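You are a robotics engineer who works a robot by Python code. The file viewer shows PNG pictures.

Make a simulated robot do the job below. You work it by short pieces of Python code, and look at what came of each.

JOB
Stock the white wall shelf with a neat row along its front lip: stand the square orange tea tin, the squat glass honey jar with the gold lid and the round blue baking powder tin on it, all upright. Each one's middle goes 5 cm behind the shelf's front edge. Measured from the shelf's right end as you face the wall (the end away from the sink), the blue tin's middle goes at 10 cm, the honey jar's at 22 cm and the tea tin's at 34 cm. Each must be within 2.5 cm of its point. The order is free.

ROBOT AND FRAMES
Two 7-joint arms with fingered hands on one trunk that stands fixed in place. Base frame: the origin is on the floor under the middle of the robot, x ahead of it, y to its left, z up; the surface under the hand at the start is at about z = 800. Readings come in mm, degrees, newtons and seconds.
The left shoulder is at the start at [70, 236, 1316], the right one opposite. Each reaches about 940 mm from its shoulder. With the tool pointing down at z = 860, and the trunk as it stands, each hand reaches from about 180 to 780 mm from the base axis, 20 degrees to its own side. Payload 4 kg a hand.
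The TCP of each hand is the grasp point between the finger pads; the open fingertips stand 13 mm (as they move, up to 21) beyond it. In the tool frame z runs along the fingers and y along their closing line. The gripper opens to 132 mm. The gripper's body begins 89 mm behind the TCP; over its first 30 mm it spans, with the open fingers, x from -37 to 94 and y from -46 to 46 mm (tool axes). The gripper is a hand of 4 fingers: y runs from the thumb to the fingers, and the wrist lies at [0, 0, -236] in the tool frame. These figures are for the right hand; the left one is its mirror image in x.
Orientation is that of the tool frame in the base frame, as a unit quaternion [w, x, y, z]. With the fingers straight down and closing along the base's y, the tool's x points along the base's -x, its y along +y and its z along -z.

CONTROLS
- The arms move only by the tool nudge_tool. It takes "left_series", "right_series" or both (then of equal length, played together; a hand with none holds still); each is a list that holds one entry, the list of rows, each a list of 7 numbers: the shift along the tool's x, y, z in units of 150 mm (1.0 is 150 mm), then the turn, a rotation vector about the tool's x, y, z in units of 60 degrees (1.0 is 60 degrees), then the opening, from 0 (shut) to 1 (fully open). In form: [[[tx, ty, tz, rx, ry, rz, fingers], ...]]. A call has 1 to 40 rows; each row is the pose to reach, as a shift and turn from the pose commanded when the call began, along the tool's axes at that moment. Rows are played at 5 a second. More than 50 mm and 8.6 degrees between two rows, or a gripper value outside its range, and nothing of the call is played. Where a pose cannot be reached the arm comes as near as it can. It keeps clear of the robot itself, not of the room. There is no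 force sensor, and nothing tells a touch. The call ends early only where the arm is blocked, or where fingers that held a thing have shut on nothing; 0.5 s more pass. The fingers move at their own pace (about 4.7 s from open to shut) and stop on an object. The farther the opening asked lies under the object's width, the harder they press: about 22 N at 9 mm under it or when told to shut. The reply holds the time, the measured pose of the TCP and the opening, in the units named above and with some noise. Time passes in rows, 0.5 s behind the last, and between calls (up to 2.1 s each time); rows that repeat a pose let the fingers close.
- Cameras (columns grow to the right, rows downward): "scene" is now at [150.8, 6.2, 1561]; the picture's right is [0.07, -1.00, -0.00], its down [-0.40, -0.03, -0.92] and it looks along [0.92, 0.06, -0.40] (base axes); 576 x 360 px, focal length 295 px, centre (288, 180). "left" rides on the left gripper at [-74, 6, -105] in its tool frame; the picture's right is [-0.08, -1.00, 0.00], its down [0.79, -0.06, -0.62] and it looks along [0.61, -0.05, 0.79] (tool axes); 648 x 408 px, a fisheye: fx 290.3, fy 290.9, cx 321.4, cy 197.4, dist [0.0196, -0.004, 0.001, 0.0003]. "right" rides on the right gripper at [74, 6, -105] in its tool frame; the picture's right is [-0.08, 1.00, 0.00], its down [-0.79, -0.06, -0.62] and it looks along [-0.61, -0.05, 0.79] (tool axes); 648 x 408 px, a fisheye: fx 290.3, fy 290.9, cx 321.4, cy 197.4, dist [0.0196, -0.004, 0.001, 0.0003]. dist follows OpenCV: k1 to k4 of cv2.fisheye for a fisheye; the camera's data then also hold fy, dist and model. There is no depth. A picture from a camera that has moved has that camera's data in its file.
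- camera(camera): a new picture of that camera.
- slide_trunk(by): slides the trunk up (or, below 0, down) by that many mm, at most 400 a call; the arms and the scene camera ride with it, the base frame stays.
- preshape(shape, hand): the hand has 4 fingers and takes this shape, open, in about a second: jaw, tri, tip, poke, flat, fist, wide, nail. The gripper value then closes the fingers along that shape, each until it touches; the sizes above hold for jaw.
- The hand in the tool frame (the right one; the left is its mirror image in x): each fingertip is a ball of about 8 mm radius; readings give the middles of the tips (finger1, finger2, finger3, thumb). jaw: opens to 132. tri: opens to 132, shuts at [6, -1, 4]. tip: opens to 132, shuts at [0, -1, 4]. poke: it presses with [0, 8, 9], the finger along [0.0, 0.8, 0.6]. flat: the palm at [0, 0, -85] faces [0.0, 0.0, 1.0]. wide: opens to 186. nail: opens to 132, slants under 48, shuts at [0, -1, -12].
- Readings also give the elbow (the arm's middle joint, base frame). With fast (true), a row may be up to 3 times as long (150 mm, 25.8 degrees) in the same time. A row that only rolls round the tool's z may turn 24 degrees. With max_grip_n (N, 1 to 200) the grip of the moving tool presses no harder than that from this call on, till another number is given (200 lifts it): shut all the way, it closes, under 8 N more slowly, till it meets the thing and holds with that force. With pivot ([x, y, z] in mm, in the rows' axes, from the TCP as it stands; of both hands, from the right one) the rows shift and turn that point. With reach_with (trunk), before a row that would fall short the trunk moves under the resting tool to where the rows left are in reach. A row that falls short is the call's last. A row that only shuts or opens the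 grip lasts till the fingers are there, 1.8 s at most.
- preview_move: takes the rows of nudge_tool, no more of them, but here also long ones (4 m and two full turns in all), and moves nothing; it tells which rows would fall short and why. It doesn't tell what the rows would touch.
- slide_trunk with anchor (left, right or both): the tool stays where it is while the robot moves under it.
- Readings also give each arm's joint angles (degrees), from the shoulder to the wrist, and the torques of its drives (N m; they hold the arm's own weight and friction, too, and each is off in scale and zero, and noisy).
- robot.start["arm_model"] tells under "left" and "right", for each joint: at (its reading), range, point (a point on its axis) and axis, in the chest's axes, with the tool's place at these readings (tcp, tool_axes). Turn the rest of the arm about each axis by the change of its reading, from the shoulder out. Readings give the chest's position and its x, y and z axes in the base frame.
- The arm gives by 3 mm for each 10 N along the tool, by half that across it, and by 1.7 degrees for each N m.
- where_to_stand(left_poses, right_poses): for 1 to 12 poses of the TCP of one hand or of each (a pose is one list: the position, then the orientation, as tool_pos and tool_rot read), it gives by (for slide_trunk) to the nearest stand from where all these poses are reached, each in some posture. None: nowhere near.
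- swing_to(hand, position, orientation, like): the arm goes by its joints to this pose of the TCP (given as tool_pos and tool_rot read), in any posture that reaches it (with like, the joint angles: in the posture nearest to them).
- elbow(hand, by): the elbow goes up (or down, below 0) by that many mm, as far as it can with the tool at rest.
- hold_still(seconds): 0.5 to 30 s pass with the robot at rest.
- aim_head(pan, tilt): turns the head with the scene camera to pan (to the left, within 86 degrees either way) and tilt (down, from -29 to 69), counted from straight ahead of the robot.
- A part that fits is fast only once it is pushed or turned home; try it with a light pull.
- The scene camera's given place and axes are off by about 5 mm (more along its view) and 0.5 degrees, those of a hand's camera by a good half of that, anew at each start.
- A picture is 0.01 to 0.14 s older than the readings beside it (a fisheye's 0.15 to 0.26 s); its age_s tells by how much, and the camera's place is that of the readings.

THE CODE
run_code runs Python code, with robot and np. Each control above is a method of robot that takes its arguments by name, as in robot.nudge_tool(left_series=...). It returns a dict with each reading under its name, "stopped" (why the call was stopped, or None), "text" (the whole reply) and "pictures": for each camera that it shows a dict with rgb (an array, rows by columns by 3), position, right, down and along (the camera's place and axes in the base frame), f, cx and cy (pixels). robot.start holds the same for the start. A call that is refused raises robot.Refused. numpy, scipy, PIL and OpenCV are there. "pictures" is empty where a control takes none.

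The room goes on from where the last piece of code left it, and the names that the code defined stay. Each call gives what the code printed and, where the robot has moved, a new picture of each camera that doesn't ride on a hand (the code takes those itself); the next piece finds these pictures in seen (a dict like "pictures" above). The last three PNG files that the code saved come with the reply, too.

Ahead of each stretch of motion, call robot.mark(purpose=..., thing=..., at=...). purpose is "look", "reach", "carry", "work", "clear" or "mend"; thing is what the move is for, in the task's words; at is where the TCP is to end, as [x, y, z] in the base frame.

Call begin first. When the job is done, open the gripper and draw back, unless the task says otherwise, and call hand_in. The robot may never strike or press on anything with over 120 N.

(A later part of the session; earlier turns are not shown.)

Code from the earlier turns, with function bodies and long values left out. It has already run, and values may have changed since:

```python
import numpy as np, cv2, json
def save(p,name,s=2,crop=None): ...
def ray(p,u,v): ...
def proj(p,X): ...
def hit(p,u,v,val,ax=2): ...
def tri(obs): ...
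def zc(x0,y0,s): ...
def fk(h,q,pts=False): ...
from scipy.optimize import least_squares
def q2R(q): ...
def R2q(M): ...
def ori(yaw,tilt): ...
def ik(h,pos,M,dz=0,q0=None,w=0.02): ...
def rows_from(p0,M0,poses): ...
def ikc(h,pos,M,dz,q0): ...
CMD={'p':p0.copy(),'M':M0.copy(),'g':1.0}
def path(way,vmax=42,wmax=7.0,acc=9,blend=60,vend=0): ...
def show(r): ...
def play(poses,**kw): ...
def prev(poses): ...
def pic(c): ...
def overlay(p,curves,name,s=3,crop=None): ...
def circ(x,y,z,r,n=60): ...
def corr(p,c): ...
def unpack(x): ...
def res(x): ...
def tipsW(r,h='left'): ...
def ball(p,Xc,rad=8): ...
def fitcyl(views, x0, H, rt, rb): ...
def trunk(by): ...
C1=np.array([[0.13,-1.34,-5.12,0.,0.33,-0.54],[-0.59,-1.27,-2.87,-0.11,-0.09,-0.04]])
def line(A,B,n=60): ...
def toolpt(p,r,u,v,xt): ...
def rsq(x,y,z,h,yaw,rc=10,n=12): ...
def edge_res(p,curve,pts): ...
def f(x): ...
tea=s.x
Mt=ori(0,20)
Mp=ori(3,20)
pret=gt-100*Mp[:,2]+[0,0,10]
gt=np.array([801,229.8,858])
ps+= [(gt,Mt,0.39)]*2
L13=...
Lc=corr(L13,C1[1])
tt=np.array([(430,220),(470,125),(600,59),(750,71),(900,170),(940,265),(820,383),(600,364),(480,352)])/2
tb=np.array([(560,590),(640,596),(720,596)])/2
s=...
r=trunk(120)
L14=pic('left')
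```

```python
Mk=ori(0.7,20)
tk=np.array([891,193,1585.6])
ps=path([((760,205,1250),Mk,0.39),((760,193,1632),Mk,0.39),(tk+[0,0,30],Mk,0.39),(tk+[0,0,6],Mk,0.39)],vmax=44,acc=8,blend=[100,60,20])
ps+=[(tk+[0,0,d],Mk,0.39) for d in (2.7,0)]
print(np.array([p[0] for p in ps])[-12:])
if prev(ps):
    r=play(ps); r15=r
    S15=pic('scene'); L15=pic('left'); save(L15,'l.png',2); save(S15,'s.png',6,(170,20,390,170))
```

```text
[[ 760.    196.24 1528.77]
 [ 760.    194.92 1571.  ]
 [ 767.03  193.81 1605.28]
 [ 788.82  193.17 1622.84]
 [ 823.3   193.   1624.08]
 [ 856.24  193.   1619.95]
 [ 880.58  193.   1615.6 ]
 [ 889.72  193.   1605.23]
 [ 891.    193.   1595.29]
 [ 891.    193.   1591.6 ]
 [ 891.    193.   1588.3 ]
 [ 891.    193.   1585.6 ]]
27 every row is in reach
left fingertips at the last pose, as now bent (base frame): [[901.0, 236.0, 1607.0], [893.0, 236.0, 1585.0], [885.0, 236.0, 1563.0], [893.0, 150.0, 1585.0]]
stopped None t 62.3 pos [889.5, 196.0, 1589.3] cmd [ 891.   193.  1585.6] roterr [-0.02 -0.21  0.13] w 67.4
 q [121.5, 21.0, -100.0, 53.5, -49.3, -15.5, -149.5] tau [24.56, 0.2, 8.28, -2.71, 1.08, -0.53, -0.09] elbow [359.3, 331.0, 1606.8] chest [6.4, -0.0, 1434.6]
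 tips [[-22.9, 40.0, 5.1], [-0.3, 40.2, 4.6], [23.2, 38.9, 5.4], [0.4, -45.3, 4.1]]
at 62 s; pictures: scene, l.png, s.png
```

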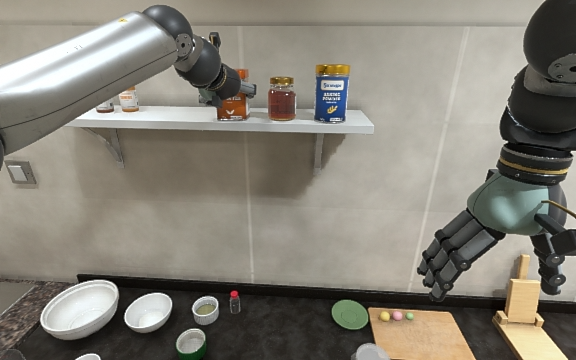

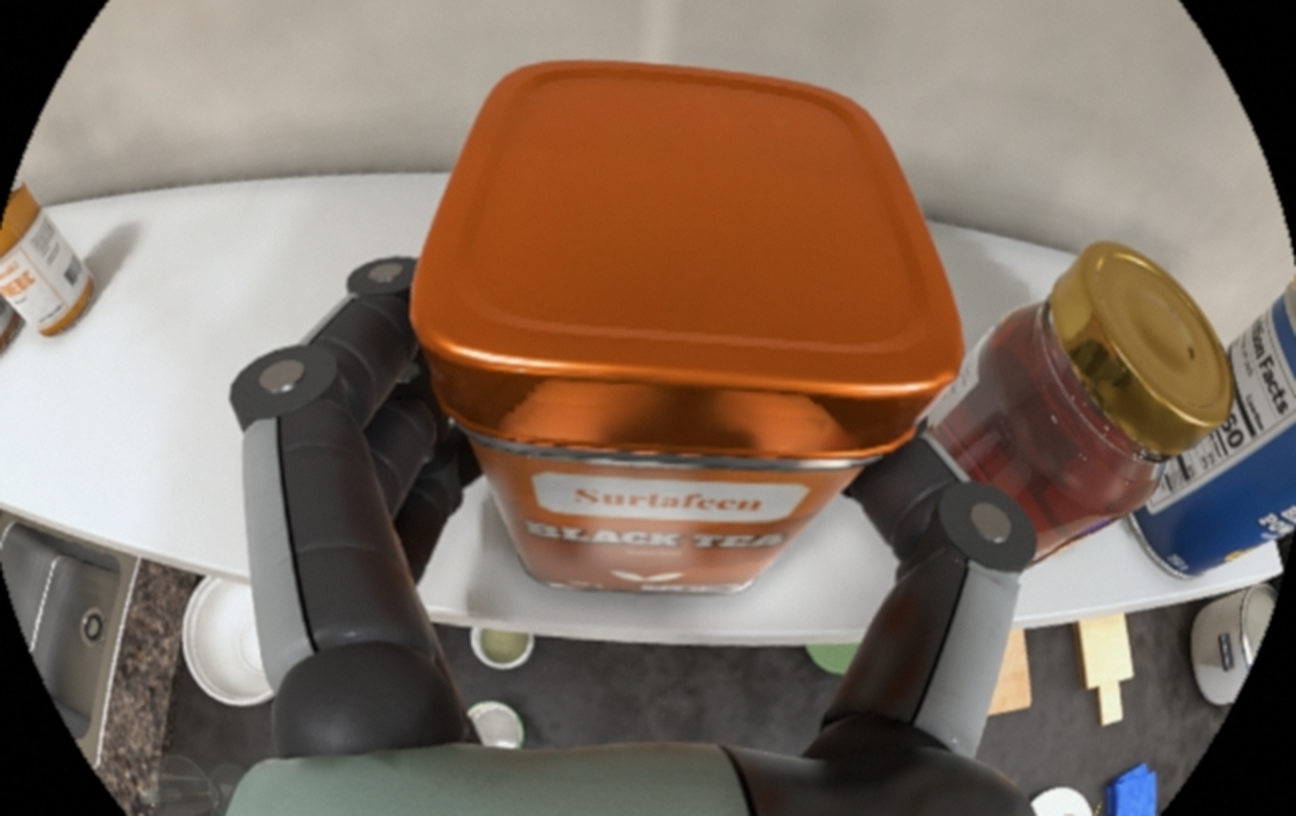

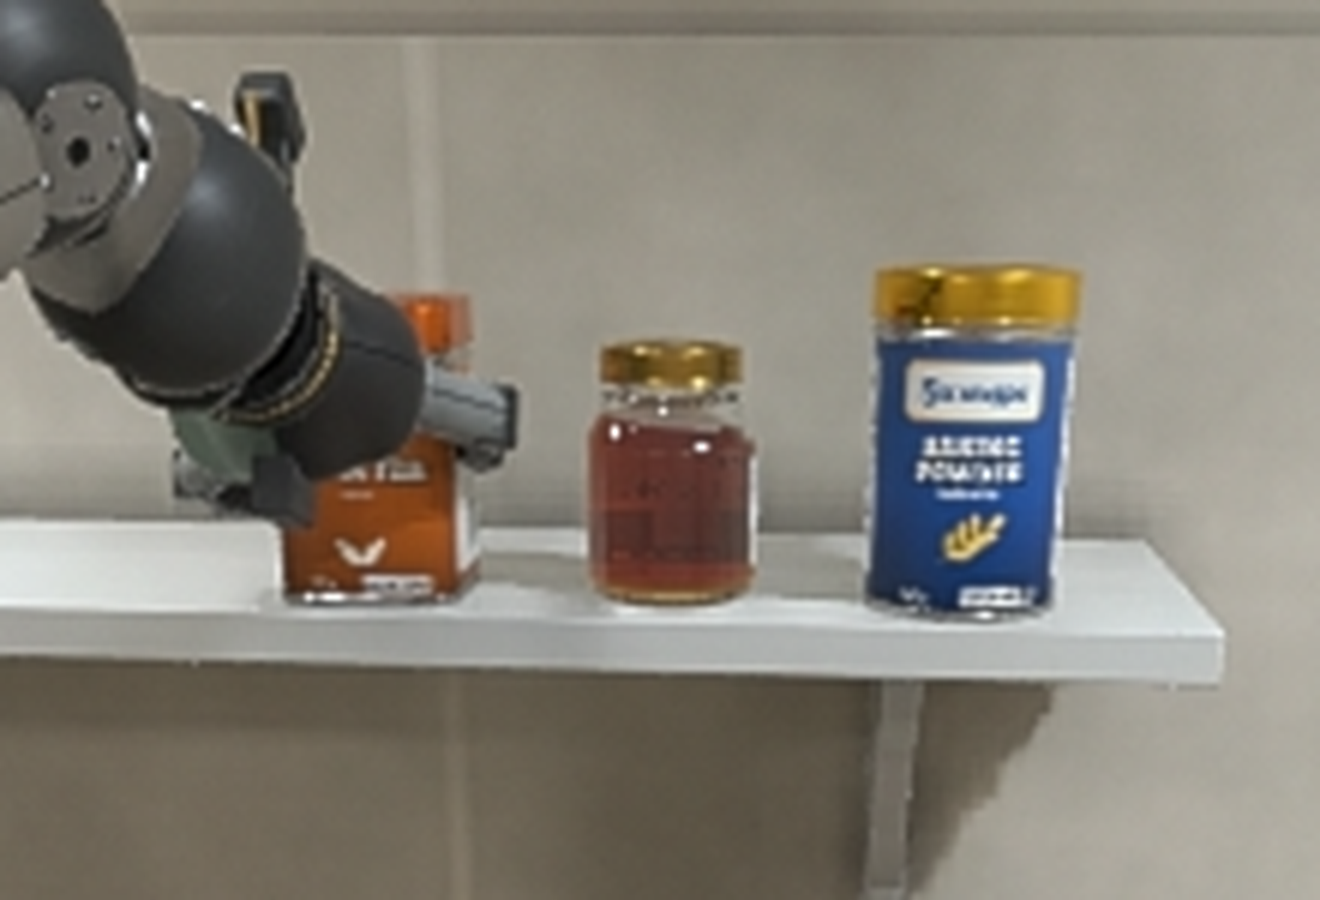

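```python
robot.mark(purpose='clear',thing='square orange tea tin',at=[725,196,1610])
pB=CMD['p'].copy()
CMD['g']=0.75
ps=[(pB,Mk,0.75)]+path([((810,194,1600),Mk,0.75),((725,196,1610),ori(-3,20),0.95)],vmax=36,acc=9)
if prev(ps):
    r=play(ps); r16=r
    S16=pic('scene'); L16=pic('left')
    zs=1529.5
    cv=[circ(890.5,-49.5,zs,39.7),circ(890.5,70.5,zs+2,34),rsq(890.5,190.5,zs,37.3,0,11.5),rsq(890.5,190.5,zs+113,37.5,0,11.5),line((840.5,-149.5,zs),(840.5,400,zs),100),line((840.5,-149.5,zs),(1040,-149.5,zs),20)]
    overlay(corr(L16,C1[1]),cv,'l.png',2); overlay(corr(S16,C1[0]),cv,'s.png',6,(170,20,390,170))
```

```text
10 every row is in reach
left fingertips at the last pose, as now bent (base frame): [[737.0, 238.0, 1631.0], [729.0, 238.0, 1609.0], [721.0, 238.0, 1588.0], [724.0, 152.0, 1610.0]]
stopped None t 66.2 pos [721.9, 199.6, 1610.8] cmd [ 725.  196. 1610.] roterr [-0.07 -0.21  0.3 ] w 124.6
 q [131.0, 41.0, -92.2, 94.9, -67.4, -21.8, -131.6] tau [18.62, -4.58, 10.34, -3.73, 0.72, -0.6, -0.21] elbow [284.5, 441.8, 1621.4] chest [4.5, -0.6, 1436.0]
 tips [[-23.4, 70.2, 6.1], [-0.1, 70.0, 5.4], [22.8, 70.9, 5.5], [-0.1, -72.6, 3.5]]
at 66 s; pictures: scene, l.png, s.png
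```

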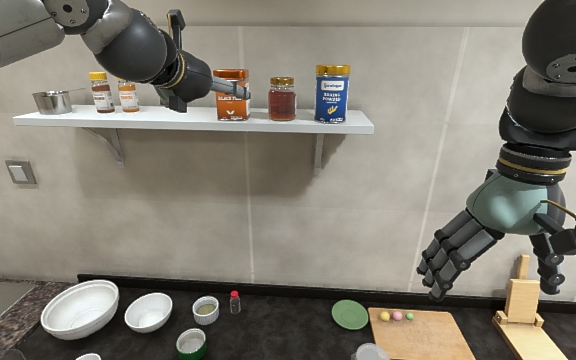

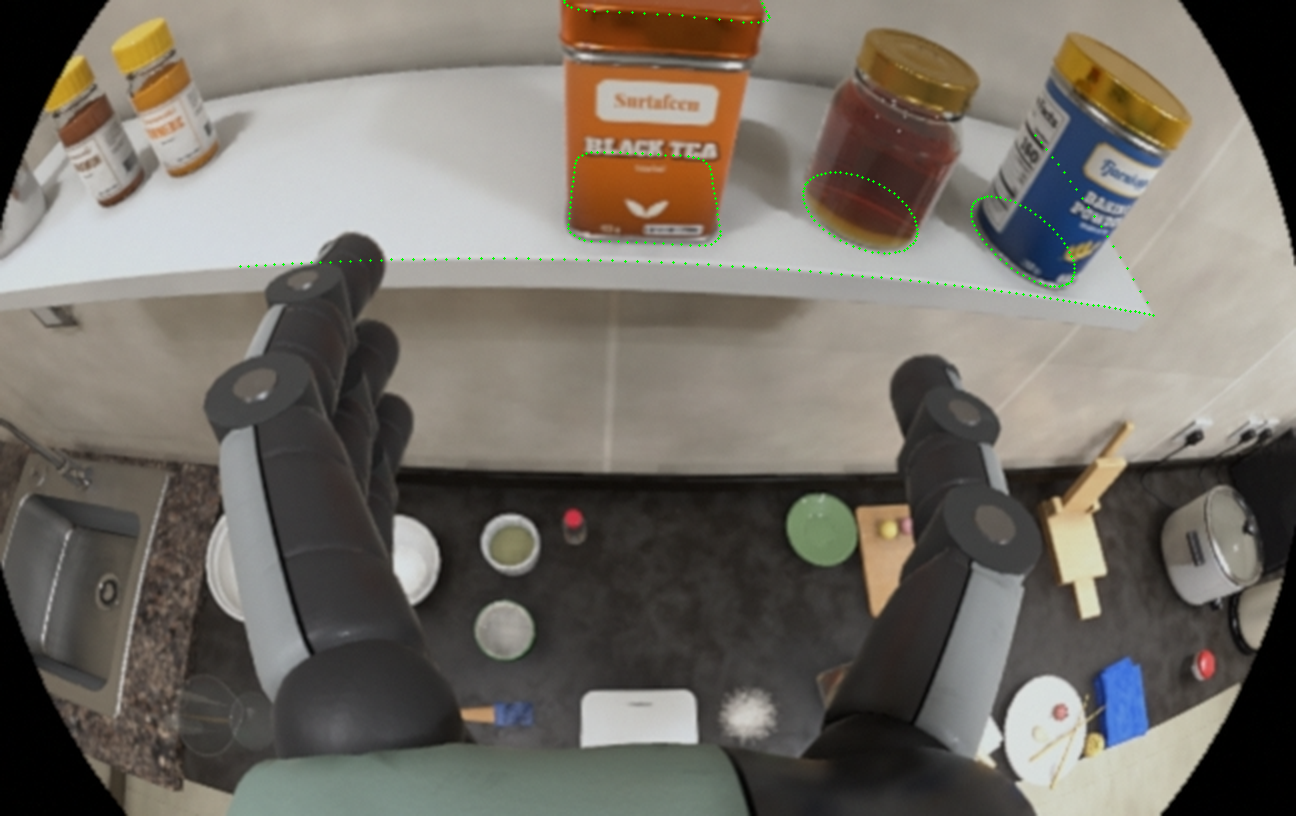

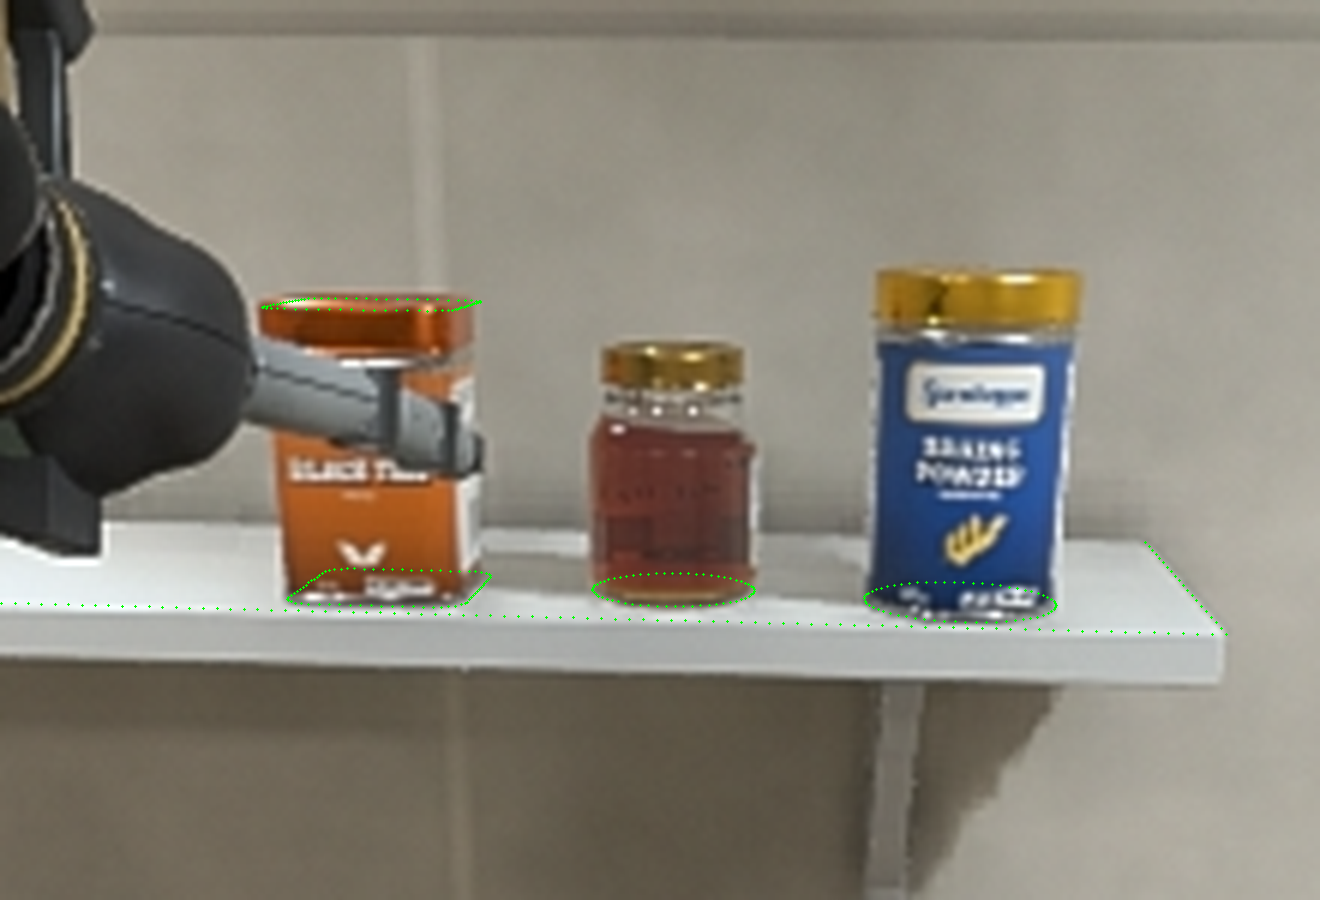

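Request:
hand_in()

```text
Handed in.
```

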